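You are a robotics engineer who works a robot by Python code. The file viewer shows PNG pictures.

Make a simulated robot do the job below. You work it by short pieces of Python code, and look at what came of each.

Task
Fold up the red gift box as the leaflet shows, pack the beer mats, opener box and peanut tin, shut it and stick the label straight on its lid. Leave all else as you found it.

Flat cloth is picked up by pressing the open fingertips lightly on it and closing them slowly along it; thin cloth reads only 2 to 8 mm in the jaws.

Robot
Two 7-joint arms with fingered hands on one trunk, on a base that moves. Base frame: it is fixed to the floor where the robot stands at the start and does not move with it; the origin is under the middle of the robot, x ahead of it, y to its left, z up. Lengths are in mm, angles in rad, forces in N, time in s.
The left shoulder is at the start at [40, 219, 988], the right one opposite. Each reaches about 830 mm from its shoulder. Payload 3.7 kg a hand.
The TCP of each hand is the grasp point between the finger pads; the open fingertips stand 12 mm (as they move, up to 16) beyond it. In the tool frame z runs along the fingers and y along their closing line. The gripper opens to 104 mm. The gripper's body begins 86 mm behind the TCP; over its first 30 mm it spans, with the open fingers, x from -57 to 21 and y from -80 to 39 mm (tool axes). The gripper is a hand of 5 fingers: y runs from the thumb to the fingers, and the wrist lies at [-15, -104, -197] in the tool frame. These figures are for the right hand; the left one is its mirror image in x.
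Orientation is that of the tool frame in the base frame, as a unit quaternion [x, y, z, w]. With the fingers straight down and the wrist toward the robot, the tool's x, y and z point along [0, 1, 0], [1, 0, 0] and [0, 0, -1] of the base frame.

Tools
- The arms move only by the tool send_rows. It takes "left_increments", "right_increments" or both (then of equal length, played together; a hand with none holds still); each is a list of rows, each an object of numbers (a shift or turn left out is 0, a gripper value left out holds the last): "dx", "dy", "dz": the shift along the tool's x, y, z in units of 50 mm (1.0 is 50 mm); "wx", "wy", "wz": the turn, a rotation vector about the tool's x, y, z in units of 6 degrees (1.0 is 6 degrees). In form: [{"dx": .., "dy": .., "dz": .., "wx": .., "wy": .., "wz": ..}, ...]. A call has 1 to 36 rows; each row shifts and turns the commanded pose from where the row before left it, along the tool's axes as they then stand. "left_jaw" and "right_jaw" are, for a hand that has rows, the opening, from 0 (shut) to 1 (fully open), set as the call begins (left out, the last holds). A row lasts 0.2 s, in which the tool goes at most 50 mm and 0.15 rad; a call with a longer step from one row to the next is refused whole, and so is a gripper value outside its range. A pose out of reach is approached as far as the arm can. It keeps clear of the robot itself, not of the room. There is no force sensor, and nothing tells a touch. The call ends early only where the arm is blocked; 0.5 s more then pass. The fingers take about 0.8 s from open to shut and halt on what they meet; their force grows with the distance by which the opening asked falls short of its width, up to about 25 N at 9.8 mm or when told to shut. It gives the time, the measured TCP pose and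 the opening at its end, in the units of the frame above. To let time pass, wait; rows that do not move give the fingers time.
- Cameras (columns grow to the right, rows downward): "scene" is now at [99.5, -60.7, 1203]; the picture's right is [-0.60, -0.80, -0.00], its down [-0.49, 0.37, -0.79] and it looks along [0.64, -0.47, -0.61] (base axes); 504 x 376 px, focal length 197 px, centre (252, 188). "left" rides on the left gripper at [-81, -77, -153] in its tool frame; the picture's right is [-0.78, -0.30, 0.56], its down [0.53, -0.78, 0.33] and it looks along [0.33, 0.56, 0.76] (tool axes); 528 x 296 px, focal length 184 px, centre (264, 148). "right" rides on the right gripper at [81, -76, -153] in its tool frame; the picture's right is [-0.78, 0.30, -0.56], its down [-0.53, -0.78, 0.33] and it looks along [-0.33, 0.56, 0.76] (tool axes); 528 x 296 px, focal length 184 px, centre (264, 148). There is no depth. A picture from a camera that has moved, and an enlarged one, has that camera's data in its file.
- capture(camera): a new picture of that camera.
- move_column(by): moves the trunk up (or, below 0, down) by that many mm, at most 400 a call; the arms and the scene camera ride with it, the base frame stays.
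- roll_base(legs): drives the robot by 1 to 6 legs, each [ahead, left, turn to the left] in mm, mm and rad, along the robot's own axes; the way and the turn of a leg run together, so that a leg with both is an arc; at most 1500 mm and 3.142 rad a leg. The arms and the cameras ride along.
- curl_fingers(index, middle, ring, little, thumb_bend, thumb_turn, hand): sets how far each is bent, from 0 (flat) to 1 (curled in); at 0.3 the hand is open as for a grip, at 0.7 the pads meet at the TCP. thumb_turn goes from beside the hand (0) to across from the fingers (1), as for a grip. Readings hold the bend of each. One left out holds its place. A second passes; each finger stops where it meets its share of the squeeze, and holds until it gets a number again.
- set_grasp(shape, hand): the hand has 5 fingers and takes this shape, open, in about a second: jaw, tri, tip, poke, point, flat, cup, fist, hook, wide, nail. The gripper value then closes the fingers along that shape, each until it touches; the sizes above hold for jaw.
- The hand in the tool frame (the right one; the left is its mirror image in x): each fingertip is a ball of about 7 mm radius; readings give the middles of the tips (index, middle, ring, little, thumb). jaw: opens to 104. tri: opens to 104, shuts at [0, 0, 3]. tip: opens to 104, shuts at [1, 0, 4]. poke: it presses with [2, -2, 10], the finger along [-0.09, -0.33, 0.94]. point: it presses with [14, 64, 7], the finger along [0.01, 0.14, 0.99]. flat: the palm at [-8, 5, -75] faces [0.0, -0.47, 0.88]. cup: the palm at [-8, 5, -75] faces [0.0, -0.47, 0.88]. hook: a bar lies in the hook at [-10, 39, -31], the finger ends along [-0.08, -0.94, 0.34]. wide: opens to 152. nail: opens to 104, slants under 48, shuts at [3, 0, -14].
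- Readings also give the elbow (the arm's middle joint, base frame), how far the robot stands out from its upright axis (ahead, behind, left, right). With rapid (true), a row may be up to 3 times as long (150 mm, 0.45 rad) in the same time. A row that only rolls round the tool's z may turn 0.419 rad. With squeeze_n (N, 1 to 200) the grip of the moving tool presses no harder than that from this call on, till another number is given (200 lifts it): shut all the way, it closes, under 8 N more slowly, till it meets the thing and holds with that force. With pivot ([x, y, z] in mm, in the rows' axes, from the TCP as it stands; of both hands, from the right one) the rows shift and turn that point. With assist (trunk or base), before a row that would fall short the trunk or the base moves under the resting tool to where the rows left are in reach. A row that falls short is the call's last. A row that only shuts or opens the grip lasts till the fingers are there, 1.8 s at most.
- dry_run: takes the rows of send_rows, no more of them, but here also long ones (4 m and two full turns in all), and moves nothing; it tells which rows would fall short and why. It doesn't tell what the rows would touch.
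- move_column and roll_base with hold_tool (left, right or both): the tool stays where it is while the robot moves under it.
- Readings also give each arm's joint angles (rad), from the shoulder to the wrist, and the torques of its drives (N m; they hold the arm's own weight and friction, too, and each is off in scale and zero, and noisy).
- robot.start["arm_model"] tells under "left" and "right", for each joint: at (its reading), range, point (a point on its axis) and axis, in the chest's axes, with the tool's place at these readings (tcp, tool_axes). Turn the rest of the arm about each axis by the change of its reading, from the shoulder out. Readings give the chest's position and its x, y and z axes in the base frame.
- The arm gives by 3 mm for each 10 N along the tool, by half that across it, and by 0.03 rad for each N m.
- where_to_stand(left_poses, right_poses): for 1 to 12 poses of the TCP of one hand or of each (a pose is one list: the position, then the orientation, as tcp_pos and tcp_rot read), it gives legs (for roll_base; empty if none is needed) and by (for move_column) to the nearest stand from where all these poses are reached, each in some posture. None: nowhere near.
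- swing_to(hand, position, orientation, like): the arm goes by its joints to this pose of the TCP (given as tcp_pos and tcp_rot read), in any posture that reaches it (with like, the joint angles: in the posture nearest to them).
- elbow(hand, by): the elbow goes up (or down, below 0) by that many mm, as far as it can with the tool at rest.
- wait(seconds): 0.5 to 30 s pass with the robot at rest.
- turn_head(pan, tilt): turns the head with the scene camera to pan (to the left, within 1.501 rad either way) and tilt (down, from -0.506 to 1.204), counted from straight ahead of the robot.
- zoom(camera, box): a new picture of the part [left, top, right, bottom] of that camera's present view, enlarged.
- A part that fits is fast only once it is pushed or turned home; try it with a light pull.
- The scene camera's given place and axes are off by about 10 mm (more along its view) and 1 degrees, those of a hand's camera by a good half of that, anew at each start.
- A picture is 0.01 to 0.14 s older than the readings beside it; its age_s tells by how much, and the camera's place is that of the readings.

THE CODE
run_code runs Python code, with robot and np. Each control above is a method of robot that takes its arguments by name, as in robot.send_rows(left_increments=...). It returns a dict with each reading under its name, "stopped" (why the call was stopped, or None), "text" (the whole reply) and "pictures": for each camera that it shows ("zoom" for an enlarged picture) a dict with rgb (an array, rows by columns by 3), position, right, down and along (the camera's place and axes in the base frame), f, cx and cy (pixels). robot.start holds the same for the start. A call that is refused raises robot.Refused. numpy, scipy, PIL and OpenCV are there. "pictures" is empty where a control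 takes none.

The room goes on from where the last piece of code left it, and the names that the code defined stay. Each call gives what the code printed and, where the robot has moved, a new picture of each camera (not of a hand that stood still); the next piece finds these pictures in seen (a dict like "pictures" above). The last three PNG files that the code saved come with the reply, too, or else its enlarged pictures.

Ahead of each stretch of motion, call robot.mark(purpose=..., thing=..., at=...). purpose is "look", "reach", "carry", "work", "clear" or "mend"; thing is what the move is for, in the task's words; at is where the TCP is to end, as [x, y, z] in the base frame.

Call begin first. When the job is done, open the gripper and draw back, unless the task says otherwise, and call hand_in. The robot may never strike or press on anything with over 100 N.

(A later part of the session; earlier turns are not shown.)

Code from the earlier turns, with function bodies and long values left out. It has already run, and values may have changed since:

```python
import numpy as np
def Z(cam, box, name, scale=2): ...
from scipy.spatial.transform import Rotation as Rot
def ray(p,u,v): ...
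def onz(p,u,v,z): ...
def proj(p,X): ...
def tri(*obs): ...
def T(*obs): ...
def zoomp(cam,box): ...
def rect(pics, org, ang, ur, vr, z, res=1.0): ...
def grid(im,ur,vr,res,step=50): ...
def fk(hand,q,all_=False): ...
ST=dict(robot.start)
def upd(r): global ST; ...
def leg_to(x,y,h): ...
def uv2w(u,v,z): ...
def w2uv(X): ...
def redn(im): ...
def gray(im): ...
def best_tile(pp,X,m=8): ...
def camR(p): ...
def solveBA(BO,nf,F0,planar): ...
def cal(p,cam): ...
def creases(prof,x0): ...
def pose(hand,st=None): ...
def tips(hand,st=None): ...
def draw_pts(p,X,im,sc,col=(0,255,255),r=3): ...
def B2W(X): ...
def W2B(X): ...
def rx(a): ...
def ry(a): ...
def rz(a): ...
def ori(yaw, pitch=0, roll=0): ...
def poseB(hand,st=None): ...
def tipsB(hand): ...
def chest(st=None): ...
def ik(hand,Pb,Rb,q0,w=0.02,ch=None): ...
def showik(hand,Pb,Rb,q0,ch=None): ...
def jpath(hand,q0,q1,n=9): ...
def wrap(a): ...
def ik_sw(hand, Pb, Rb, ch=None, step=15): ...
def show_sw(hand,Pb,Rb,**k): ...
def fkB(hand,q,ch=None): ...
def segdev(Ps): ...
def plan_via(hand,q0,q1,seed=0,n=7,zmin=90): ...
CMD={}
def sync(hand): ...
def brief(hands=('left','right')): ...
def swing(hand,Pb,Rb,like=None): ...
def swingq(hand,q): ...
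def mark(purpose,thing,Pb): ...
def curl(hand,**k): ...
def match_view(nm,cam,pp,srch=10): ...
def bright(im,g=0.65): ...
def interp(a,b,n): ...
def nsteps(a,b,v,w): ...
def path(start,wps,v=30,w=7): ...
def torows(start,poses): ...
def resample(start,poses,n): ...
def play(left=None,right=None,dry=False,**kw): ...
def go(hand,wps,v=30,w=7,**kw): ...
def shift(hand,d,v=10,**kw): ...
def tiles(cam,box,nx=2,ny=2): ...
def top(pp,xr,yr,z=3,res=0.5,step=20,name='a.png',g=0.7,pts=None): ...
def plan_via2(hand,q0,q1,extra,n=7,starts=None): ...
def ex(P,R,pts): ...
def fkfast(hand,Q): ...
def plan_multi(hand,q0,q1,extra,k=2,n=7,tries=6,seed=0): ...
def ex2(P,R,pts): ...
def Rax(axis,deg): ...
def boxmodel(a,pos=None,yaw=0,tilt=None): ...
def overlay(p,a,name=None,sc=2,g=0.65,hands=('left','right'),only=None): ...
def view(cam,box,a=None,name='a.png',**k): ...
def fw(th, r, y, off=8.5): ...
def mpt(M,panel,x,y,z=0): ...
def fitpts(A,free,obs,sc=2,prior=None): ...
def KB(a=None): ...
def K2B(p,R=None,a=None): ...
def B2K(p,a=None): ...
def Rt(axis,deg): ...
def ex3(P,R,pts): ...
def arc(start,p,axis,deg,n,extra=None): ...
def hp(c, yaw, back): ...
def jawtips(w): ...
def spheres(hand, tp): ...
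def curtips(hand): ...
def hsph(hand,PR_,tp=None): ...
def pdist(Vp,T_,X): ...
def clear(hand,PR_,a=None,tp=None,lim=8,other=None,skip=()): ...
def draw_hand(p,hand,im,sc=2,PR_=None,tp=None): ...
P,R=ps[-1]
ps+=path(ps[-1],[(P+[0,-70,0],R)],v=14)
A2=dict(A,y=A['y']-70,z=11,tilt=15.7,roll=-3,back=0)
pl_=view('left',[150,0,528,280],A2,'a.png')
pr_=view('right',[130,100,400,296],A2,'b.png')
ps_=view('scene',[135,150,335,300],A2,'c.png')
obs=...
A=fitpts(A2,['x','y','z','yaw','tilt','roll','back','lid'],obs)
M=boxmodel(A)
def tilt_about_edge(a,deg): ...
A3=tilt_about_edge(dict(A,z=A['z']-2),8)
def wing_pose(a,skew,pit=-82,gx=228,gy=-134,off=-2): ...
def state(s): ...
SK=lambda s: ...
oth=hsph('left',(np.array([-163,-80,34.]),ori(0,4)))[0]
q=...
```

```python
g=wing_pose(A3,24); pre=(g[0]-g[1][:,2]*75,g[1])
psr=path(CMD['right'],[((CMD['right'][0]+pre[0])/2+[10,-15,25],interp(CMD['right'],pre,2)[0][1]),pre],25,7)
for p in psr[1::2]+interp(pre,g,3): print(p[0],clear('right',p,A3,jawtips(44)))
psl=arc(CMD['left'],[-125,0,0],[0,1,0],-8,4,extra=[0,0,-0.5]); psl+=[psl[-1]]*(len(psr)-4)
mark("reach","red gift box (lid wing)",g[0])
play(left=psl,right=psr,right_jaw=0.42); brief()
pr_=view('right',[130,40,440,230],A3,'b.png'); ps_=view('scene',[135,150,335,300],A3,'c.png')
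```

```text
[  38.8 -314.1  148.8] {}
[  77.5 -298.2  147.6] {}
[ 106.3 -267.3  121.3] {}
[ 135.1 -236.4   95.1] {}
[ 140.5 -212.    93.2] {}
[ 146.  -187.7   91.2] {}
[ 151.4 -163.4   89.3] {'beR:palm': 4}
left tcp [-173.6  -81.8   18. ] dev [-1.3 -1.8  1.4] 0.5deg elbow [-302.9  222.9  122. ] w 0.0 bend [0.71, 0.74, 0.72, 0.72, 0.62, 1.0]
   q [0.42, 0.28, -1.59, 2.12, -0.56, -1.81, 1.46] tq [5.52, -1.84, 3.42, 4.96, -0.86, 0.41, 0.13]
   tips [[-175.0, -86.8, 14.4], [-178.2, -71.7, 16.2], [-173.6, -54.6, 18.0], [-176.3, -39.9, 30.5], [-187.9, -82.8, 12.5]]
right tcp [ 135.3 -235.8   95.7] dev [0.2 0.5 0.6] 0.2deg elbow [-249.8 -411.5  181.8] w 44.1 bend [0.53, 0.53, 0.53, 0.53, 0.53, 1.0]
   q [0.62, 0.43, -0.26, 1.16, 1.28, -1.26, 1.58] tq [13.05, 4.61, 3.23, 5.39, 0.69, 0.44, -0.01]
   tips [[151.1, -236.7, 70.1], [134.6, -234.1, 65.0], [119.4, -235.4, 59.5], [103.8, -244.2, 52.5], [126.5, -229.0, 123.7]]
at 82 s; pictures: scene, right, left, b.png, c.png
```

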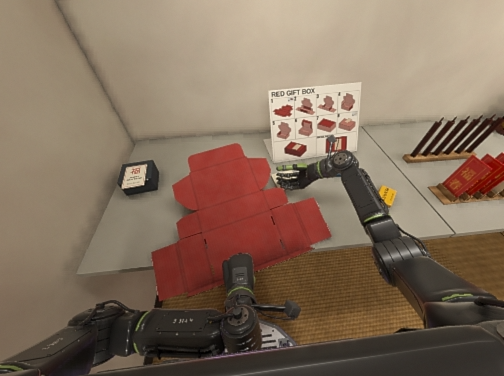

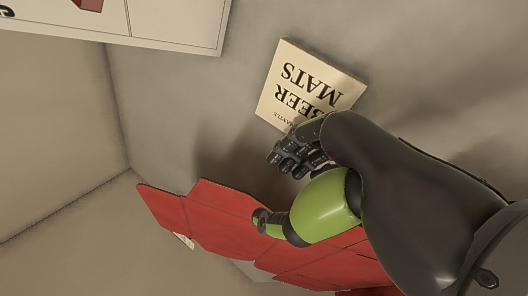

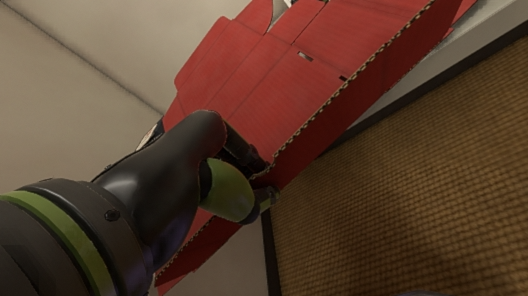

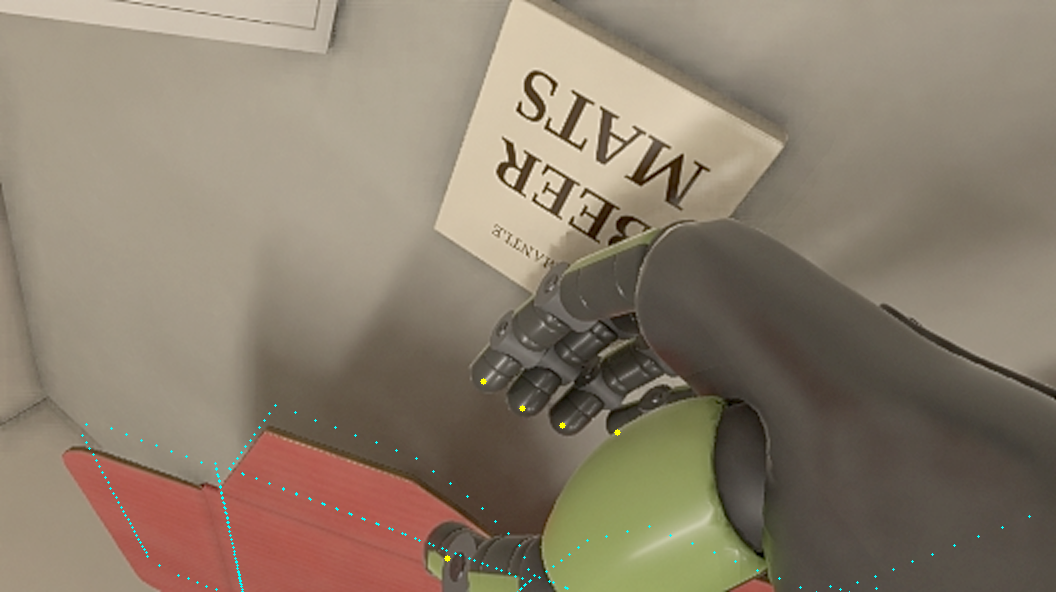

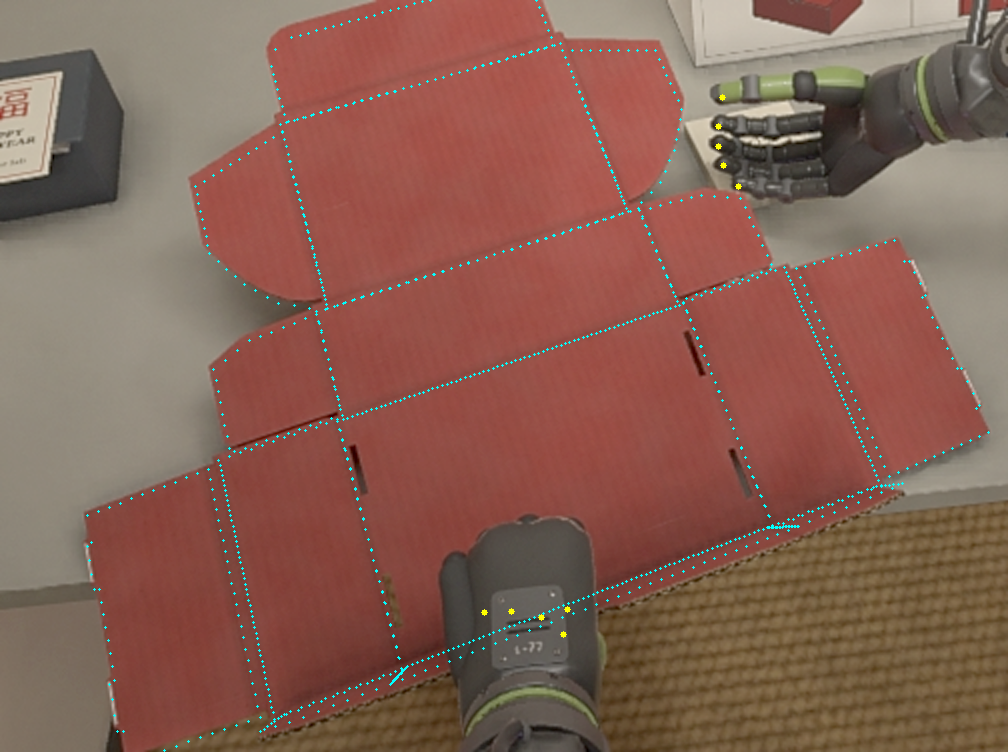

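```python
obs=[(ps_,'iL',70.5,278,85,514),(ps_,'iR',-70.5,-278,989,431),(ps_,'iR',70.5,-278,897,238),(ps_,'wL',272,176,190,178),(ps_,'wR',272,-176,659,41),(ps_,'wR',218,-176,684,100),(ps_,'beR',136,-188.5,746,193),(ps_,'beL',136,188.5,208,366),(ps_,'base',40,-113,695,353),(ps_,'base',-40,-113,741,472),(ps_,'lid',302,-108.5,562,34),(ps_,'feR',-135,-188.5,904,492),
(pr_,'wR',272,-176,266,430),(pr_,'wR',218,-176,414,480),(pr_,'lid',302,-108.5,203,485)]
A3=fitpts(A3,['x','y','z','yaw','tilt','roll','back','lid','front'],obs)
g=wing_pose(A3,24,off=-3); print(g[0],clear('right',g,A3,jawtips(44)))
go('right',[g],v=15); play(right=[CMD['right']],right_jaw=0.0,squeeze_n=15); brief(); print(ST['right_fingertips'])
pr_=view('right',[130,40,440,230],A3,'b.png'); ps_=view('scene',[135,140,335,290],A3,'c.png')
```

```text
{'x': -90.4, 'y': -86.7, 'z': 16.0, 'yaw': 14.4, 'tilt': 21.8, 'roll': -4.5, 'back': -2.8, 'lid': -2.5, 'front': 85.0} res [0.4, 1.3, 0.2, 0.6, 1.4, 1.5, 1.2, 1.5, 1.1, 0.3, 0.8, 1.5, 2.2, 2.5, 1.0]
[ 148.6 -164.4   99. ] {'beR:palm': 4}
left tcp [-173.7  -81.7   17.8] dev [-1.3 -1.7  1.2] 0.5deg elbow [-302.9  222.9  122. ] w 0.0 bend [0.71, 0.73, 0.72, 0.72, 0.62, 1.0]
   q [0.42, 0.28, -1.59, 2.12, -0.56, -1.81, 1.46] tq [5.55, -1.88, 3.2, 4.62, -1.05, 0.11, 0.14]
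   tips [[-173.9, -88.1, 14.3], [-177.8, -70.6, 14.7], [-173.7, -54.5, 17.8], [-176.4, -39.8, 30.3], [-187.5, -81.7, 12.1]]
right tcp [ 149.9 -164.9   98.4] dev [ 1.3 -0.5 -0.6] 0.2deg elbow [-231.6 -375.1  177.7] w 0.9 bend [0.7, 0.71, 0.71, 0.71, 0.69, 1.0]
   q [0.65, 0.31, -0.33, 1.16, 1.19, -1.19, 1.67] tq [13.32, 1.63, 3.01, 5.56, 0.79, 0.48, 0.0]
   tips [[158.3, -162.7, 95.3], [142.0, -161.0, 89.9], [126.1, -159.3, 84.3], [109.6, -168.2, 81.1], [148.1, -161.2, 107.0]]
[[6.3, 5.3, 4.2], [-10.9, 4.9, 2.6], [-27.8, 4.8, 1.2], [-42.5, 3.8, -10.8], [0.6, -9.2, 2.6]]
at 86 s; pictures: scene, right, b.png, c.png
```

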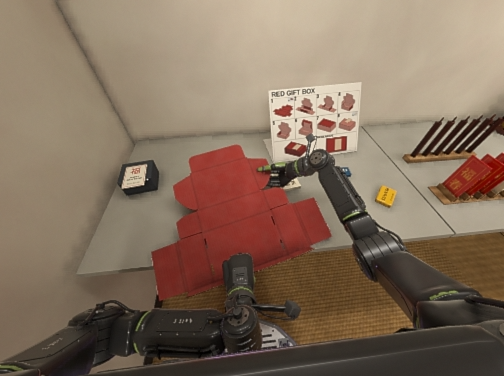

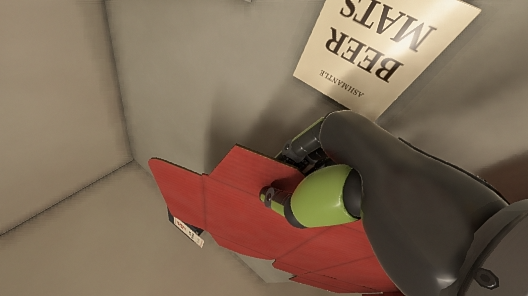

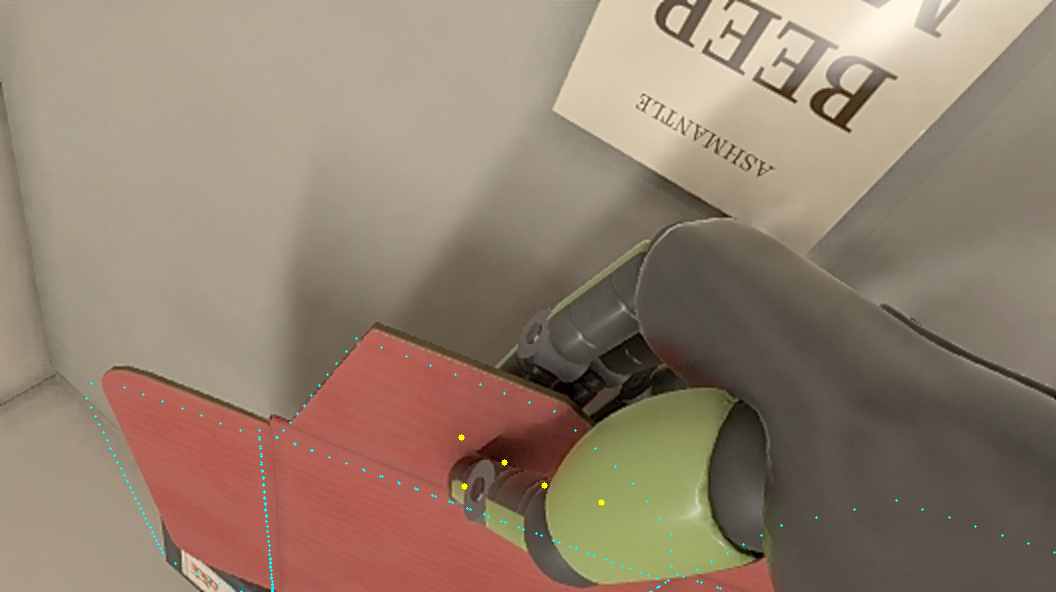

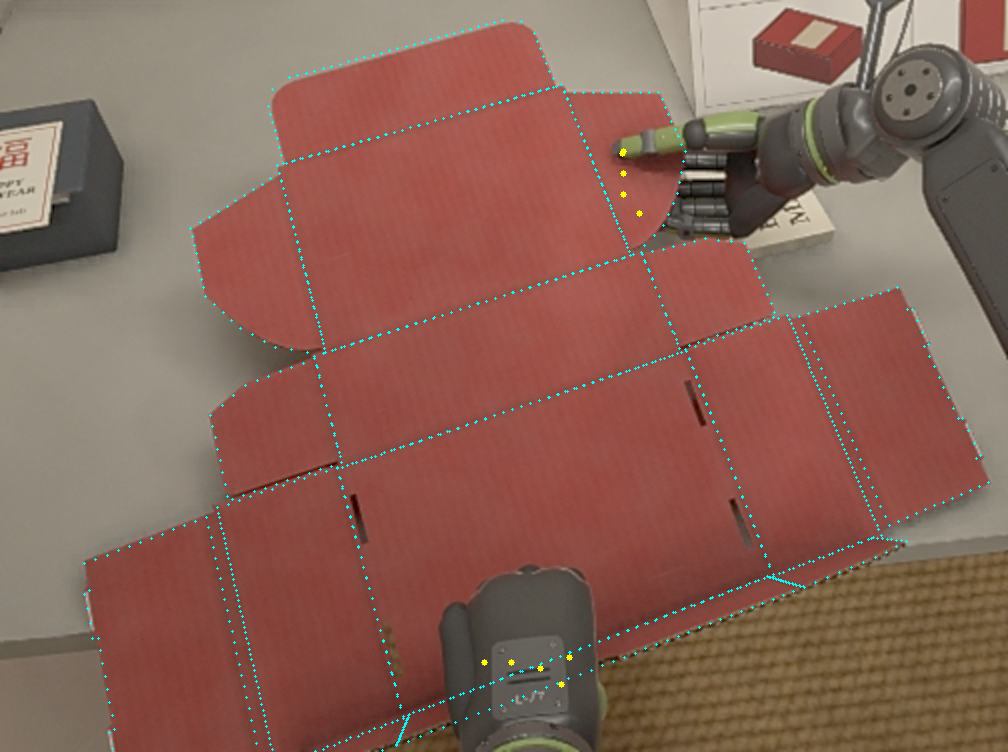

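```python
M=boxmodel(A3); R_,t_=M['wR'][1]; Pn,Rn=poseB('right'); gl=(CMD['right'][0]-t_)@R_; print('wing grip',gl)
L0_=CMD['left']; L1_=(np.array([-162,-80,36.]),ori(0,10))
def rpose(s): return wing_pose(state(s),SK(s),gx=gl[0],gy=gl[1],off=gl[2])
ss=np.linspace(0,1,11)[1:]; d0=CMD['right'][0]-rpose(0)[0]; print(d0)
psr=[(rpose(s)[0]+d0*(1-s),rpose(s)[1]) for s in ss]; psl=interp(L0_,L1_,10)
mark("work","red gift box (fold up the back wall)",rpose(2)[0])
play(left=psl,right=psr); brief(); A=state(1)
pl_=view('left',[150,0,528,280],A,'a.png'); pr_=view('right',[130,40,528,296],A,'b.png'); ps_=view('scene',[135,140,335,290],A,'c.png')
```

```text
wing grip [ 228. -134.   -3.]
[-0.1 -0.  -0.1]
left tcp [-164.   -79.5   34.3] dev [-2.   0.5 -1.7] 0.5deg elbow [-285.5  216.4  128.8] w 0.0 bend [0.72, 0.73, 0.72, 0.72, 0.62, 1.0]
   q [0.46, 0.26, -1.46, 2.17, -0.34, -1.86, 1.36] tq [9.13, -3.56, 5.15, 5.84, -2.38, 1.3, 0.35]
   tips [[-166.4, -85.3, 31.3], [-166.4, -68.4, 30.6], [-163.8, -52.3, 34.5], [-164.6, -37.7, 47.4], [-178.5, -77.6, 30.3]]
right tcp [ 103.2 -240.8  108.7] dev [ 1.7 -1.8  2.2] 0.5deg elbow [-319.6 -412.8  136.7] w 0.0 bend [0.7, 0.71, 0.72, 0.72, 0.7, 1.0]
   q [0.33, 0.41, -0.09, 1.4, 1.42, -0.97, 1.06] tq [8.76, 3.44, 1.01, 5.78, 0.94, -1.0, -0.41]
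   tips [[111.3, -239.2, 107.3], [101.0, -235.8, 98.6], [87.2, -237.5, 86.8], [75.9, -247.0, 74.2], [98.3, -238.7, 114.4]]
at 89 s; pictures: scene, right, left, a.png, b.png, c.png
```

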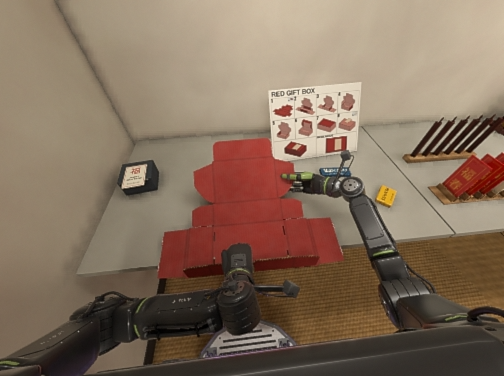

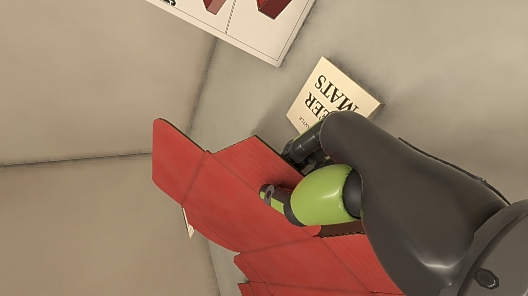

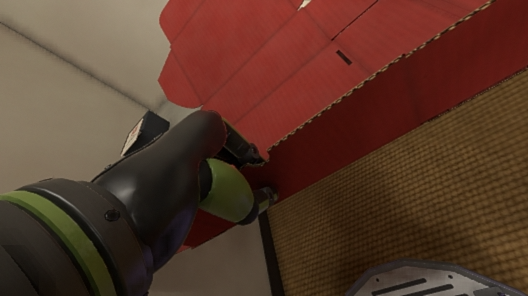

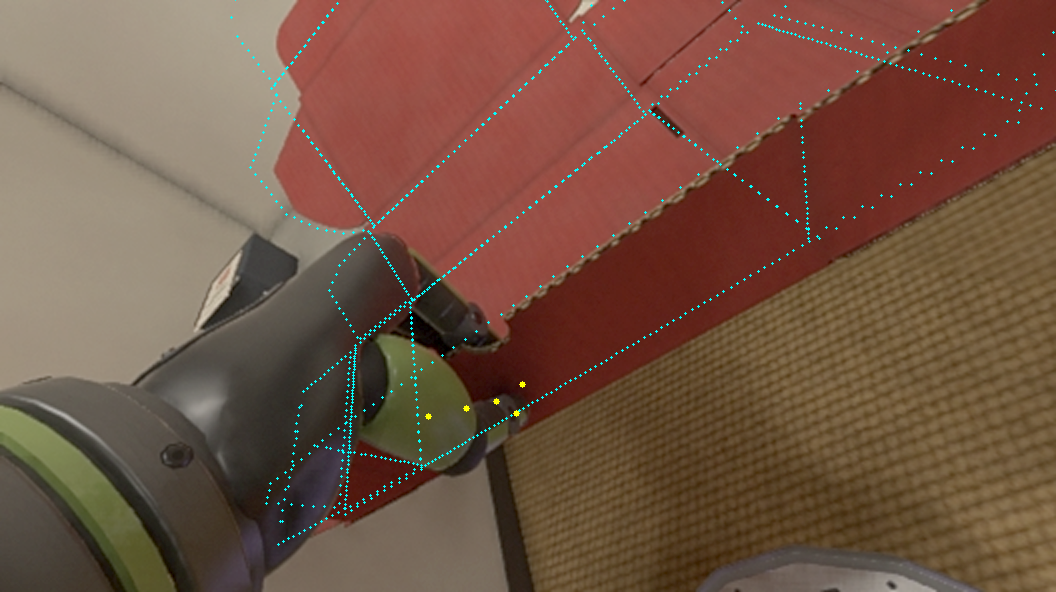

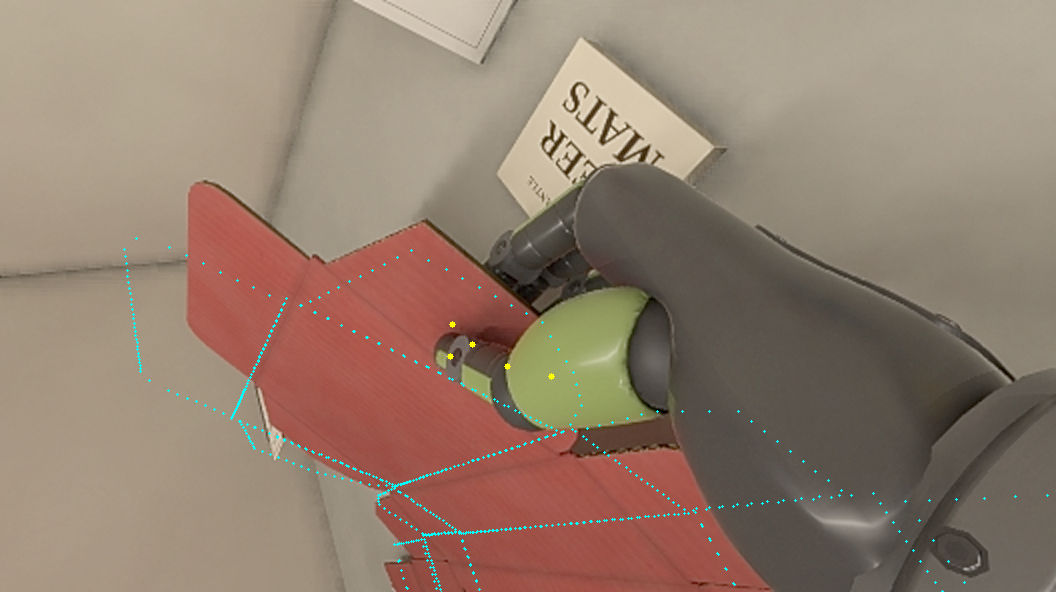

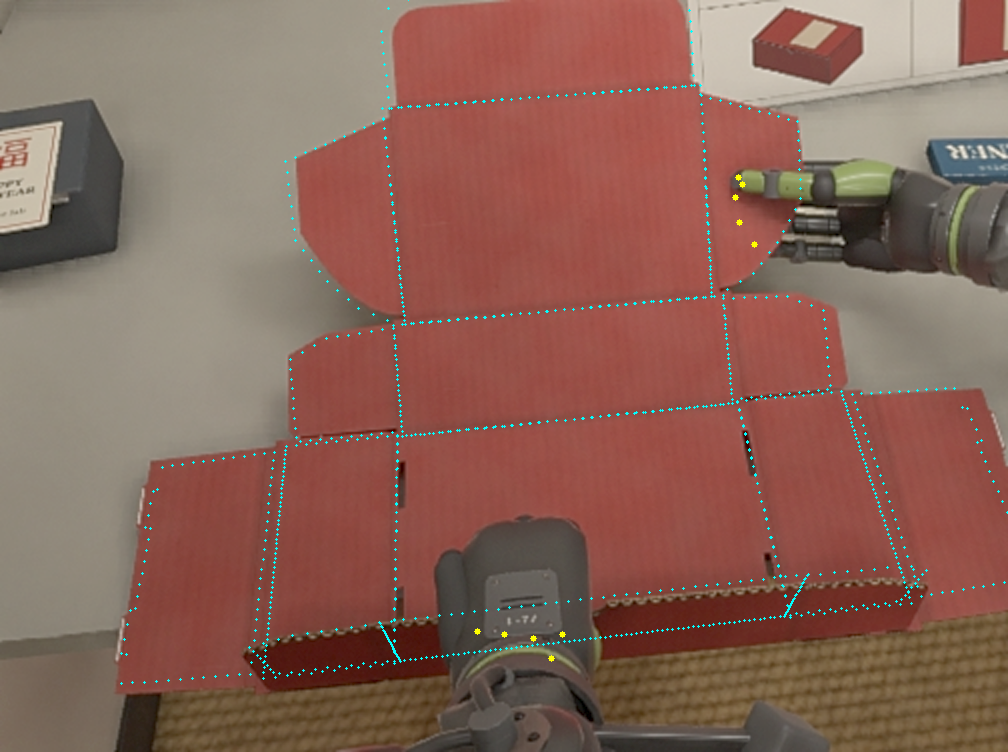

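```python
obs=[(ps_,'iL',70.5,278,151,462),(ps_,'iL',-70.5,278,117,693),(ps_,'iR',70.5,-278,981,389),(ps_,'wL',272,176,297,158),(ps_,'wR',272,-176,797,117),(ps_,'beR',136,-188.5,836,309),(ps_,'beL',136,188.5,290,356),(ps_,'base',40,-113,748,452),(ps_,'base',40,113,402,485),(ps_,'lid',302,-108.5,701,86),(ps_,'lid',302,108.5,389,108),(ps_,'feR',-135,-188.5,926,590),(ps_,'feL',-135,188.5,245,657),(ps_,'feL',-82,188.5,266,690),
(pr_,'wR',272,-176,425,221),(pr_,'lid',302,-108.5,314,256),(pl_,'wL',272,176,275,173),(pl_,'base',76,-120,642,84),(pl_,'front',-152,-10,510,315),(pl_,'base',-76,-120,835,262)]
A=fitpts(A,['x','y','z','yaw','tilt','roll','back','lid','front','wR'],obs); M=boxmodel(A)
print('front crease',mpt(M,'base',-76,0),'back crease',mpt(M,'base',76,0)); R_,t_=M['wR'][1]; print('grip',(poseB('right')[0]-t_)@R_)
overlay(pl_,A,'a.png');overlay(ps_,A,'c.png');
```

```text
{'x': -97.5, 'y': -103.3, 'z': 13.5, 'yaw': -1.3, 'tilt': 10.8, 'roll': -1.5, 'back': 10.1, 'lid': 16.4, 'front': 101.9, 'wR': 1.9} res [0.2, 2.0, 0.9, 0.6, 2.3, 2.4, 1.4, 1.5, 0.2, 2.8, 2.0, 0.6, 1.6, 2.1, 1.0, 0.5, 3.9, 3.0, 3.1, 1.1]
front crease [-172.1 -101.6    0.8] back crease [ -22.9 -105.    29.2]
grip [ 228.5 -134.4    2.7]
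at 89 s; pictures: a.png, c.png
```

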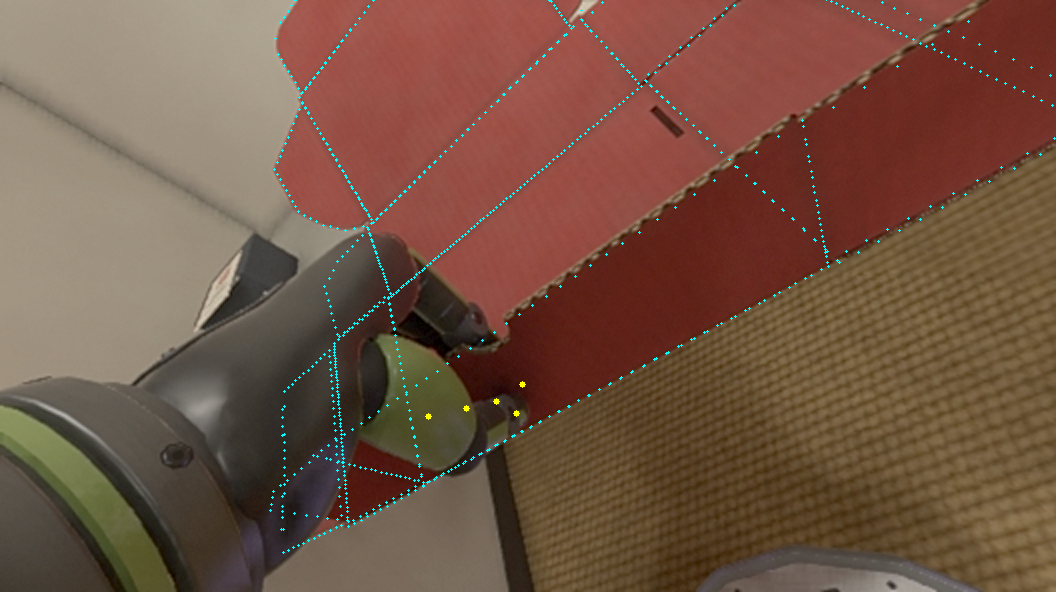

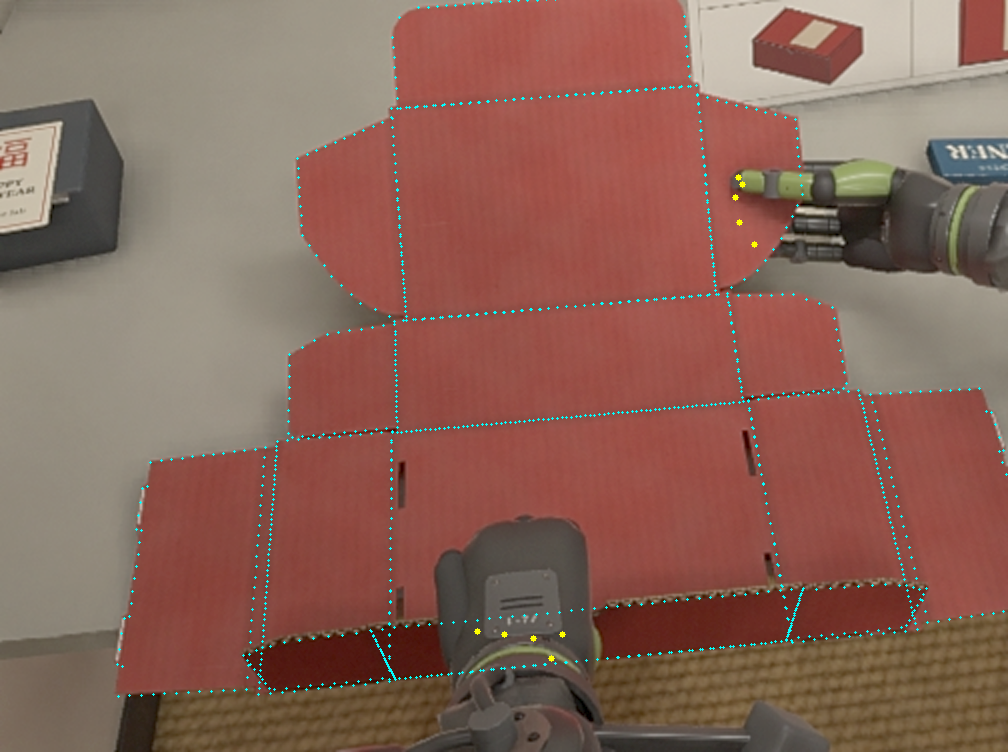

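```python
HOLD=dict(index=0.2,middle=0.15,ring=0.2,little=0.25,thumb_turn=0.0,thumb_bend=0.1)
mark("reach","red gift box (hold its base)",[-140,-130,-3])
curl('left',**HOLD); brief()
pl_=view('left',[150,0,528,280],A,'a.png'); ps_=view('scene',[135,140,350,300],A,'c.png'); print(ST['left_fingertips'])
```

```text
left tcp [-163.5  -81.2   35.5] dev [-1.5 -1.2 -0.5] 0.2deg elbow [-288.7  215.9  130.2] w 95.2 bend [0.46, 0.41, 0.42, 0.44, 0.04, 0.9]
   q [0.46, 0.26, -1.46, 2.17, -0.35, -1.86, 1.36] tq [6.16, -2.37, 3.78, 5.59, -1.02, 0.26, 0.18]
   tips [[-131.8, -89.7, 33.1], [-123.1, -68.6, 29.4], [-121.7, -53.5, 36.4], [-125.2, -32.7, 55.0], [-240.7, -97.2, 28.4]]
right tcp [ 101.9 -239.8  105.9] dev [ 0.4 -0.8 -0.6] 0.3deg elbow [-318.4 -410.6  135.6] w 0.0 bend [0.7, 0.71, 0.72, 0.72, 0.7, 1.0]
   q [0.33, 0.41, -0.09, 1.4, 1.42, -0.97, 1.06] tq [10.92, 5.18, 3.09, 5.75, 0.74, 0.44, -0.1]
   tips [[110.0, -238.1, 104.5], [98.3, -235.9, 96.1], [85.6, -237.6, 85.6], [74.5, -246.0, 71.4], [98.4, -236.1, 110.9]]
[[-8.4, 30.8, 7.9], [12.7, 38.6, 13.0], [27.8, 41.2, 6.4], [48.6, 41.0, -12.6], [-16.1, -77.3, -6.5]]
at 90 s; pictures: scene, left, a.png, c.png
```

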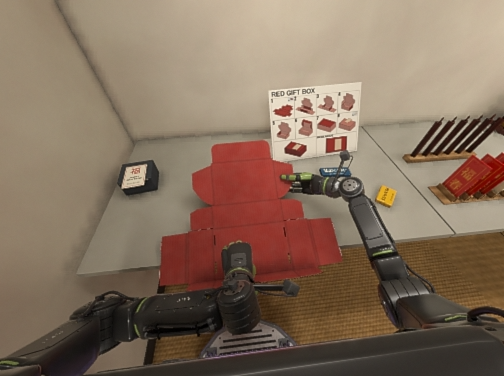

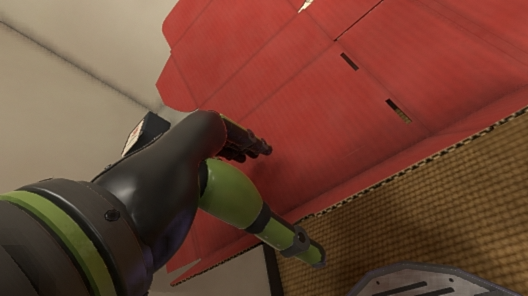

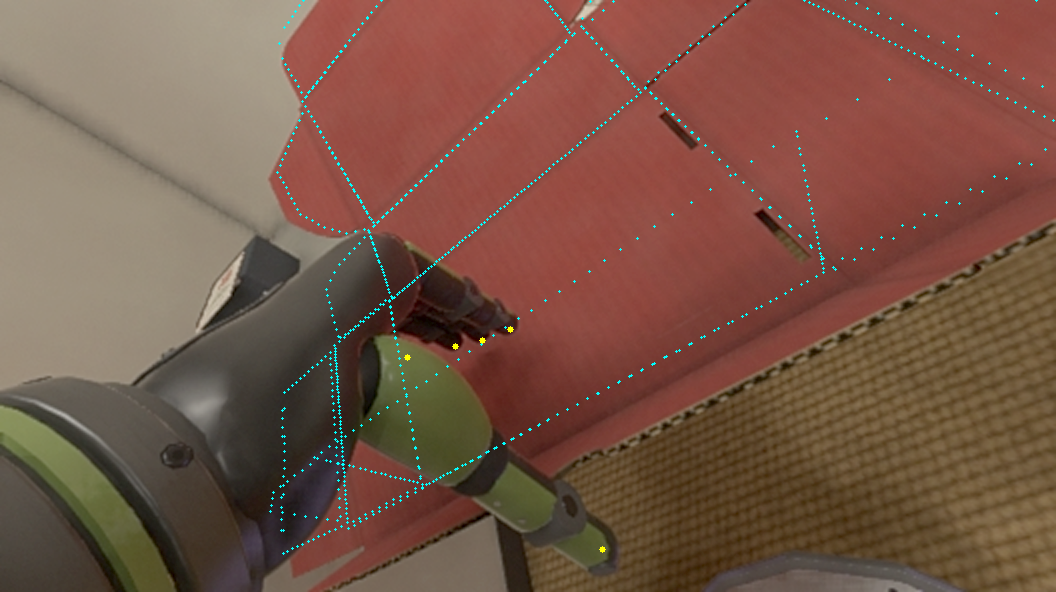

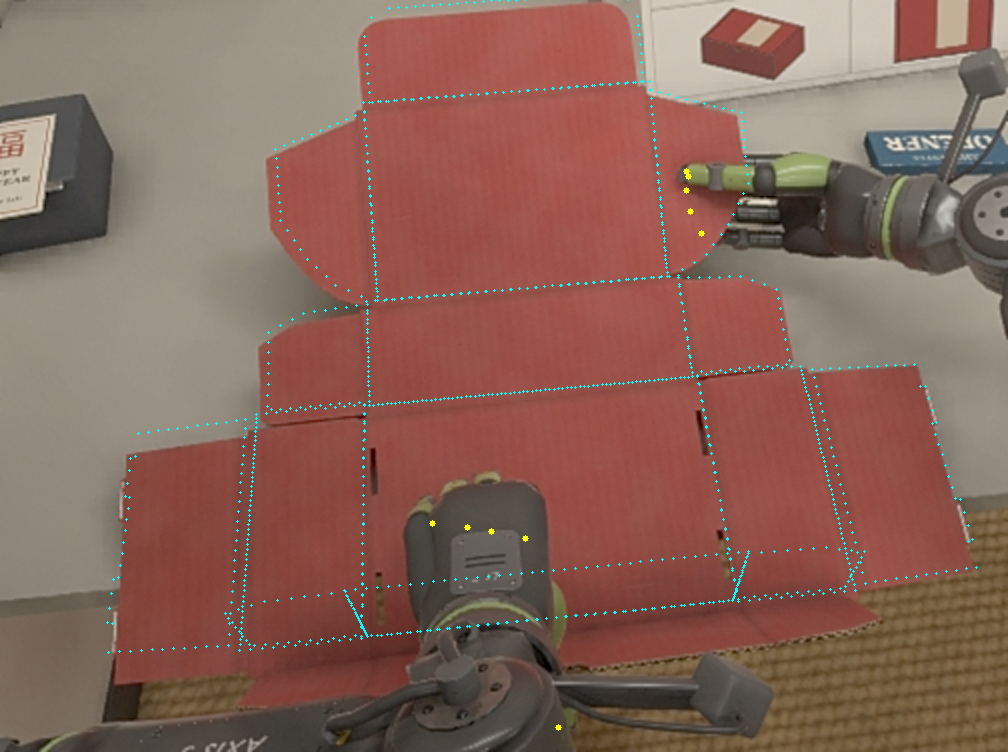

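```python
upd(robot.wait(seconds=0.8)); brief(['left']); print(ST['left_fingertips'])
pl_=view('left',[150,0,528,280],None,'a.png'); ps_=view('scene',[135,140,350,300],None,'c.png')
```

```text
left tcp [-163.5  -81.1   35.3] dev [-1.5 -1.1 -0.7] 0.1deg elbow [-288.7  215.9  130.2] w 121.0 bend [0.33, 0.2, 0.21, 0.28, 0.04, 0.71]
   q [0.46, 0.26, -1.46, 2.17, -0.35, -1.86, 1.36] tq [6.47, -2.96, 3.7, 5.59, -1.13, 0.27, 0.2]
   tips [[-109.0, -87.4, 40.6], [-88.0, -71.1, 46.0], [-91.4, -52.1, 53.1], [-109.8, -36.1, 64.5], [-239.8, -126.7, 35.8]]
[[-6.2, 54.6, 4.2], [10.2, 76.2, 2.5], [29.2, 74.0, -5.1], [45.1, 57.8, -19.5], [-45.7, -75.0, -13.7]]
at 91 s; pictures: scene, left, a.png, c.png
```

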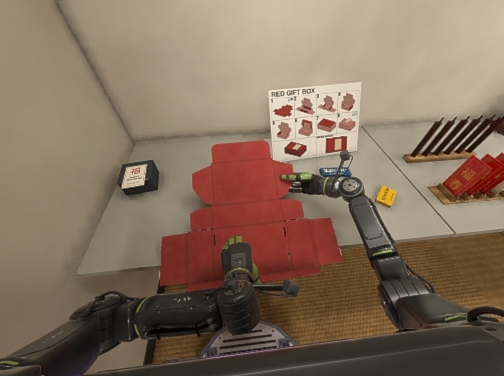

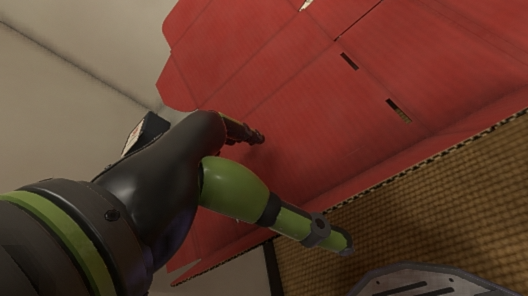

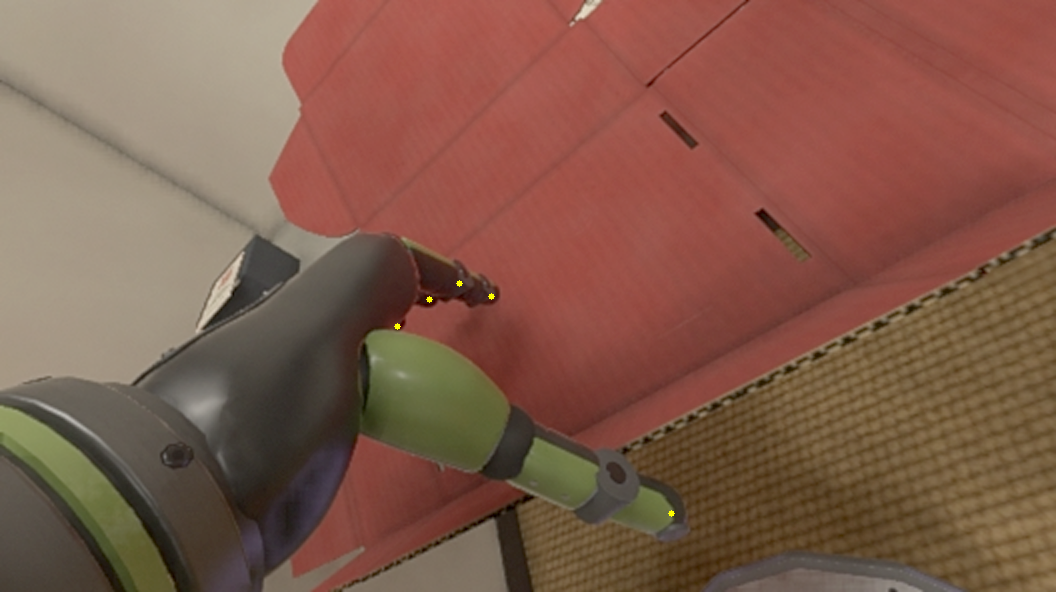

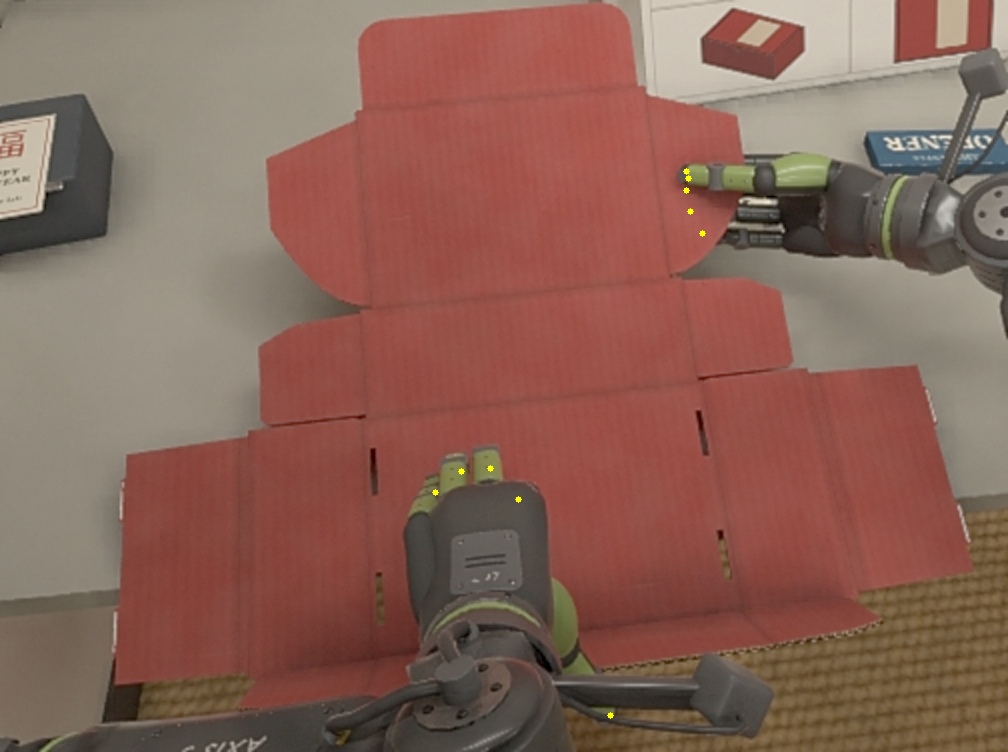

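```python
obs=[(ps_,'iL',70.5,278,128,455),(ps_,'iL',-70.5,278,116,684),(ps_,'iR',70.5,-278,917,365),(ps_,'iR',-70.5,-278,973,569),(ps_,'wL',272,176,267,158),(ps_,'wR',272,-176,736,116),(ps_,'beR',136,-188.5,779,291),(ps_,'beL',136,188.5,259,348),(ps_,'base',40,-113,702,432),(ps_,'base',40,113,374,471),(ps_,'base',-40,-113,725,555),(ps_,'base',-40,113,379,598),(ps_,'lid',302,-108.5,644,86),(ps_,'lid',302,108.5,357,112),(ps_,'feR',-135,-188.5,880,622),(ps_,'feL',-135,188.5,243,709),(ps_,'front',-152,-116.5,768,644),
(pl_,'wL',272,176,270,182),(pl_,'base',76,-120,648,87),(pl_,'front',-152,-10,625,450),(pl_,'base',-76,-120,860,287),(pl_,'base',40,-113,678,130),(pl_,'base',-40,-113,783,235)]
A=fitpts(dict(A,front=70),['x','y','z','yaw','tilt','roll','back','lid','front','wR'],obs); M=boxmodel(A)
print('front crease',mpt(M,'base',-76,0),'back crease',mpt(M,'base',76,0)); R_,t_=M['wR'][1]; print('grip',(poseB('right')[0]-t_)@R_)
overlay(pl_,A,'a.png');overlay(ps_,A,'c.png');
```

```text
{'x': -106.7, 'y': -106.8, 'z': 8.3, 'yaw': 0.9, 'tilt': 20.4, 'roll': -0.5, 'back': 2.6, 'lid': 8.4, 'front': 78.1, 'wR': 2.5} res [0.6, 2.3, 0.3, 1.8, 1.5, 0.2, 0.2, 1.6, 1.4, 1.8, 1.6, 2.4, 1.2, 0.4, 1.3, 1.6, 3.1, 3.2, 2.0, 6.7, 3.2, 1.3, 3.0]
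front crease [-177.9 -107.9  -16.7] back crease [ -35.5 -105.7   36.3]
grip [ 228.5 -136.4   -2.2]
at 91 s; pictures: a.png, c.png
```

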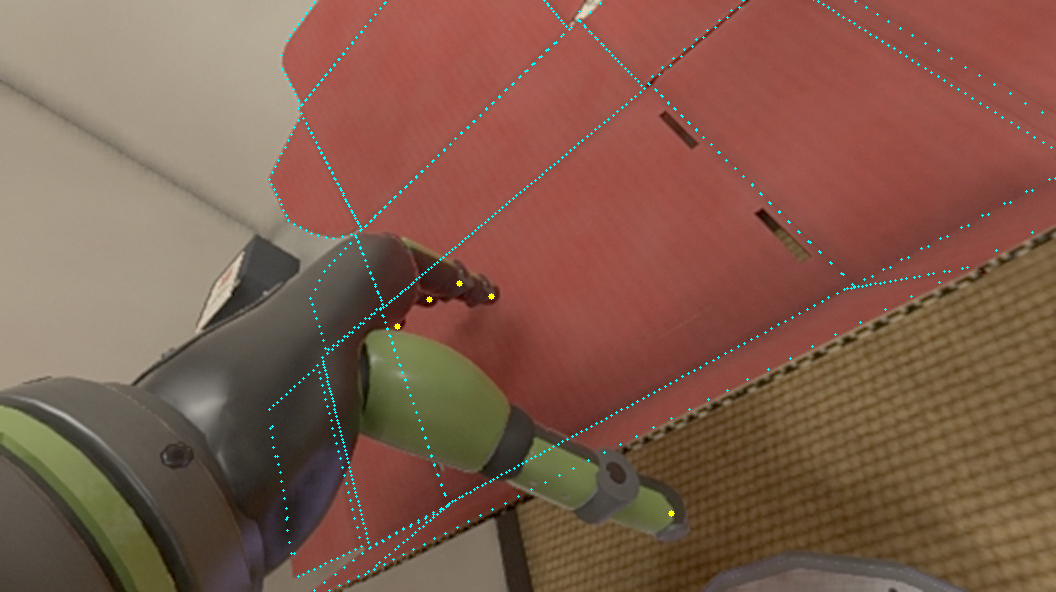

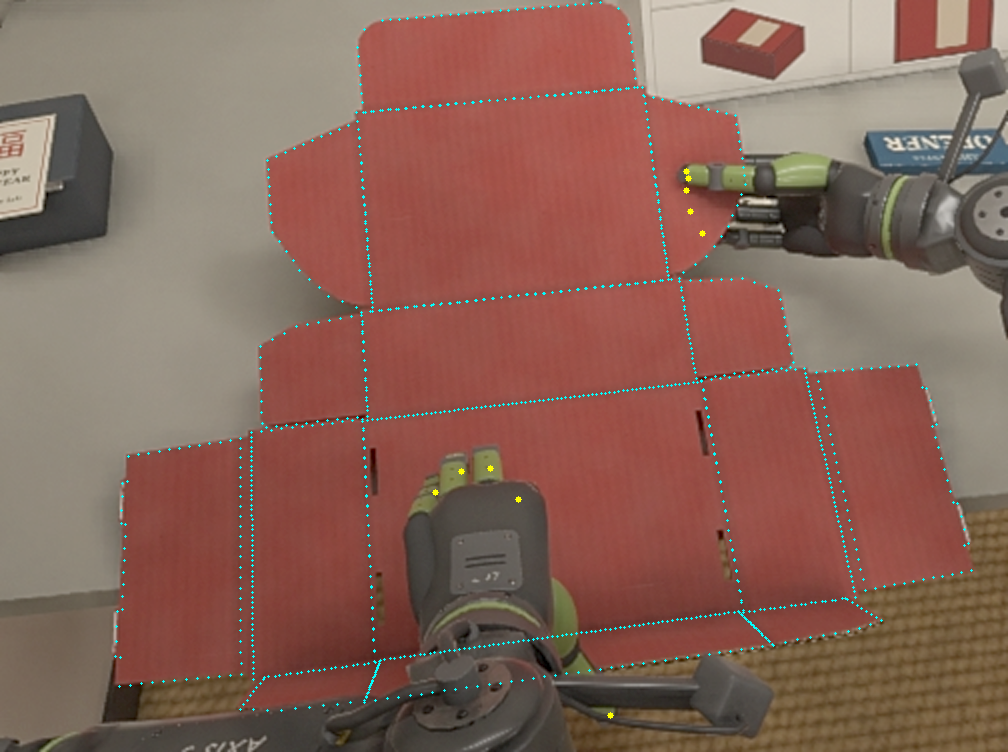

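```python
THOLD=np.array([[7.8,72.5,-3.7],[-11.7,85.3,-3.5],[-29.8,73.5,-5],[-45,60,-21],[108.5,-42.5,-87]])
def st2(back,lid,cx=-150,cy=-106,front=78): return dict(x=cx+76,y=cy,z=0,yaw=0,tilt=0,roll=0,back=back,lid=lid,front=front)
for pit in (0,-5,-10):
  for bx in (15,25,35):
    RL=ori(0,pit); P=np.array([-74+bx,-135,10])-RL@np.array([11.7,85.3,-3.5])
    print(pit,bx,clear('left',(P,RL),st2(125,8),THOLD,lim=12,skip=('base',)))
```

```text
0 15 {'front:thumb': 1, 'tuck:wrist': 7, 'table:ring_tip': 4, 'table:index_tip': 3, 'table:middle_tip': 3}
0 25 {'front:thumb': 1, 'tuck:wrist': -2, 'feR:thumb': 11, 'table:ring_tip': 4, 'table:index_tip': 3, 'table:middle_tip': 3}
0 35 {'front:thumb': 4, 'lid:palm': 10, 'tuck:wrist': -11, 'feR:thumb': 10, 'table:ring_tip': 4, 'table:index_tip': 3, 'table:middle_tip': 3}
-5 15 {'front:thumb': 10, 'tuck:wrist': -14, 'table:ring_tip': 6, 'table:index_tip': 4, 'table:middle_tip': 3}
-5 25 {'front:thumb': 12, 'lid:palm': 8, 'lid:wrist': 7, 'tuck:wrist': -24, 'table:ring_tip': 6, 'table:index_tip': 4, 'table:middle_tip': 3}
-5 35 {'lid:palm': 1, 'lid:wrist': -2, 'tuck:wrist': -34, 'tuck:cam': 10, 'table:ring_tip': 6, 'table:index_tip': 4, 'table:middle_tip': 3}
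-10 15 {'lid:palm': 7, 'lid:wrist': 0, 'tuck:wrist': -32, 'tuck:cam': 7, 'table:ring_tip': 7, 'table:index_tip': 5, 'table:middle_tip': 3}
-10 25 {'lid:palm': 0, 'lid:wrist': -9, 'tuck:wrist': -41, 'tuck:cam': -1, 'table:ring_tip': 7, 'table:index_tip': 5, 'table:middle_tip': 3}
-10 35 {'back:index': 9, 'back:ring': 9, 'lid:index': 10, 'lid:palm': -7, 'lid:little': 7, 'lid:ring': 10, 'lid:wrist': -18, 'lid:thumb': 12, 'tuck:palm': 9, 'tuck:wrist': -46, 'tuck:cam': -8, 'table:ring_tip': 7, 'table:index_tip': 5, 'table:middle_tip': 3}
at 91 s; pictures: none, as the robot has not moved
```

```python
RL=ori(0,-2); tm=np.array([11.7,85.3,-3.5])
def lp(p): return (np.array(p,float)-RL@tm,RL)
psl=path(CMD['left'],[lp([-82,-105,52])+(14,),lp([-80,-132,40])+(14,),lp([-72,-135,20])+(7,),lp([-52,-135,-3])+(5,)])
def rp(a,skew,lag=0):
    P,R=wing_pose(a,skew,gx=gl[0],gy=gl[1],off=gl[2]); return (P,ry(lag)@R)
r1=rp(st2(45,10),6,10); n=len(psl)
psr=[CMD['right']]*4+interp(CMD['right'],r1,n-4)
mark("work","red gift box (hold its base, fold up the back wall)",psl[-1][0])
play(left=psl,right=psr); brief(); A=st2(45,10)
pl_=view('left',[150,0,528,280],A,'a.png'); ps_=view('scene',[135,130,350,290],A,'c.png')
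```

```text
left tcp [-136.1 -151.     3.6] dev [ 1.3 -4.3  7.1] 2.4deg elbow [-276.9  150.8  129.7] w 158.5 bend [0.16, 0.15, 0.2, 0.24, 0.15, 0.0]
   q [0.49, 0.05, -1.34, 1.85, -0.15, -1.76, 1.32] tq [4.05, -1.35, 2.69, 2.06, 1.08, -0.24, 0.24]
   tips [[-58.0, -161.3, 11.5], [-51.3, -140.0, 7.7], [-62.0, -122.1, 9.1], [-75.5, -106.8, 25.8], [-178.7, -258.9, 90.9]]
right tcp [ 101.3 -240.1  115.7] dev [-0.6 -0.1  0. ] 0.7deg elbow [-310.2 -419.1  150. ] w 0.0 bend [0.71, 0.7, 0.71, 0.71, 0.69, 1.0]
   q [0.38, 0.45, -0.13, 1.41, 1.38, -1.04, 1.18] tq [13.52, 5.34, 4.87, 6.87, 1.66, 0.78, 0.22]
   tips [[108.3, -237.9, 116.8], [97.5, -236.0, 103.9], [85.0, -237.1, 92.4], [71.9, -248.0, 81.0], [93.4, -235.8, 120.1]]
at 95 s; pictures: scene, right, left, a.png, c.png
```

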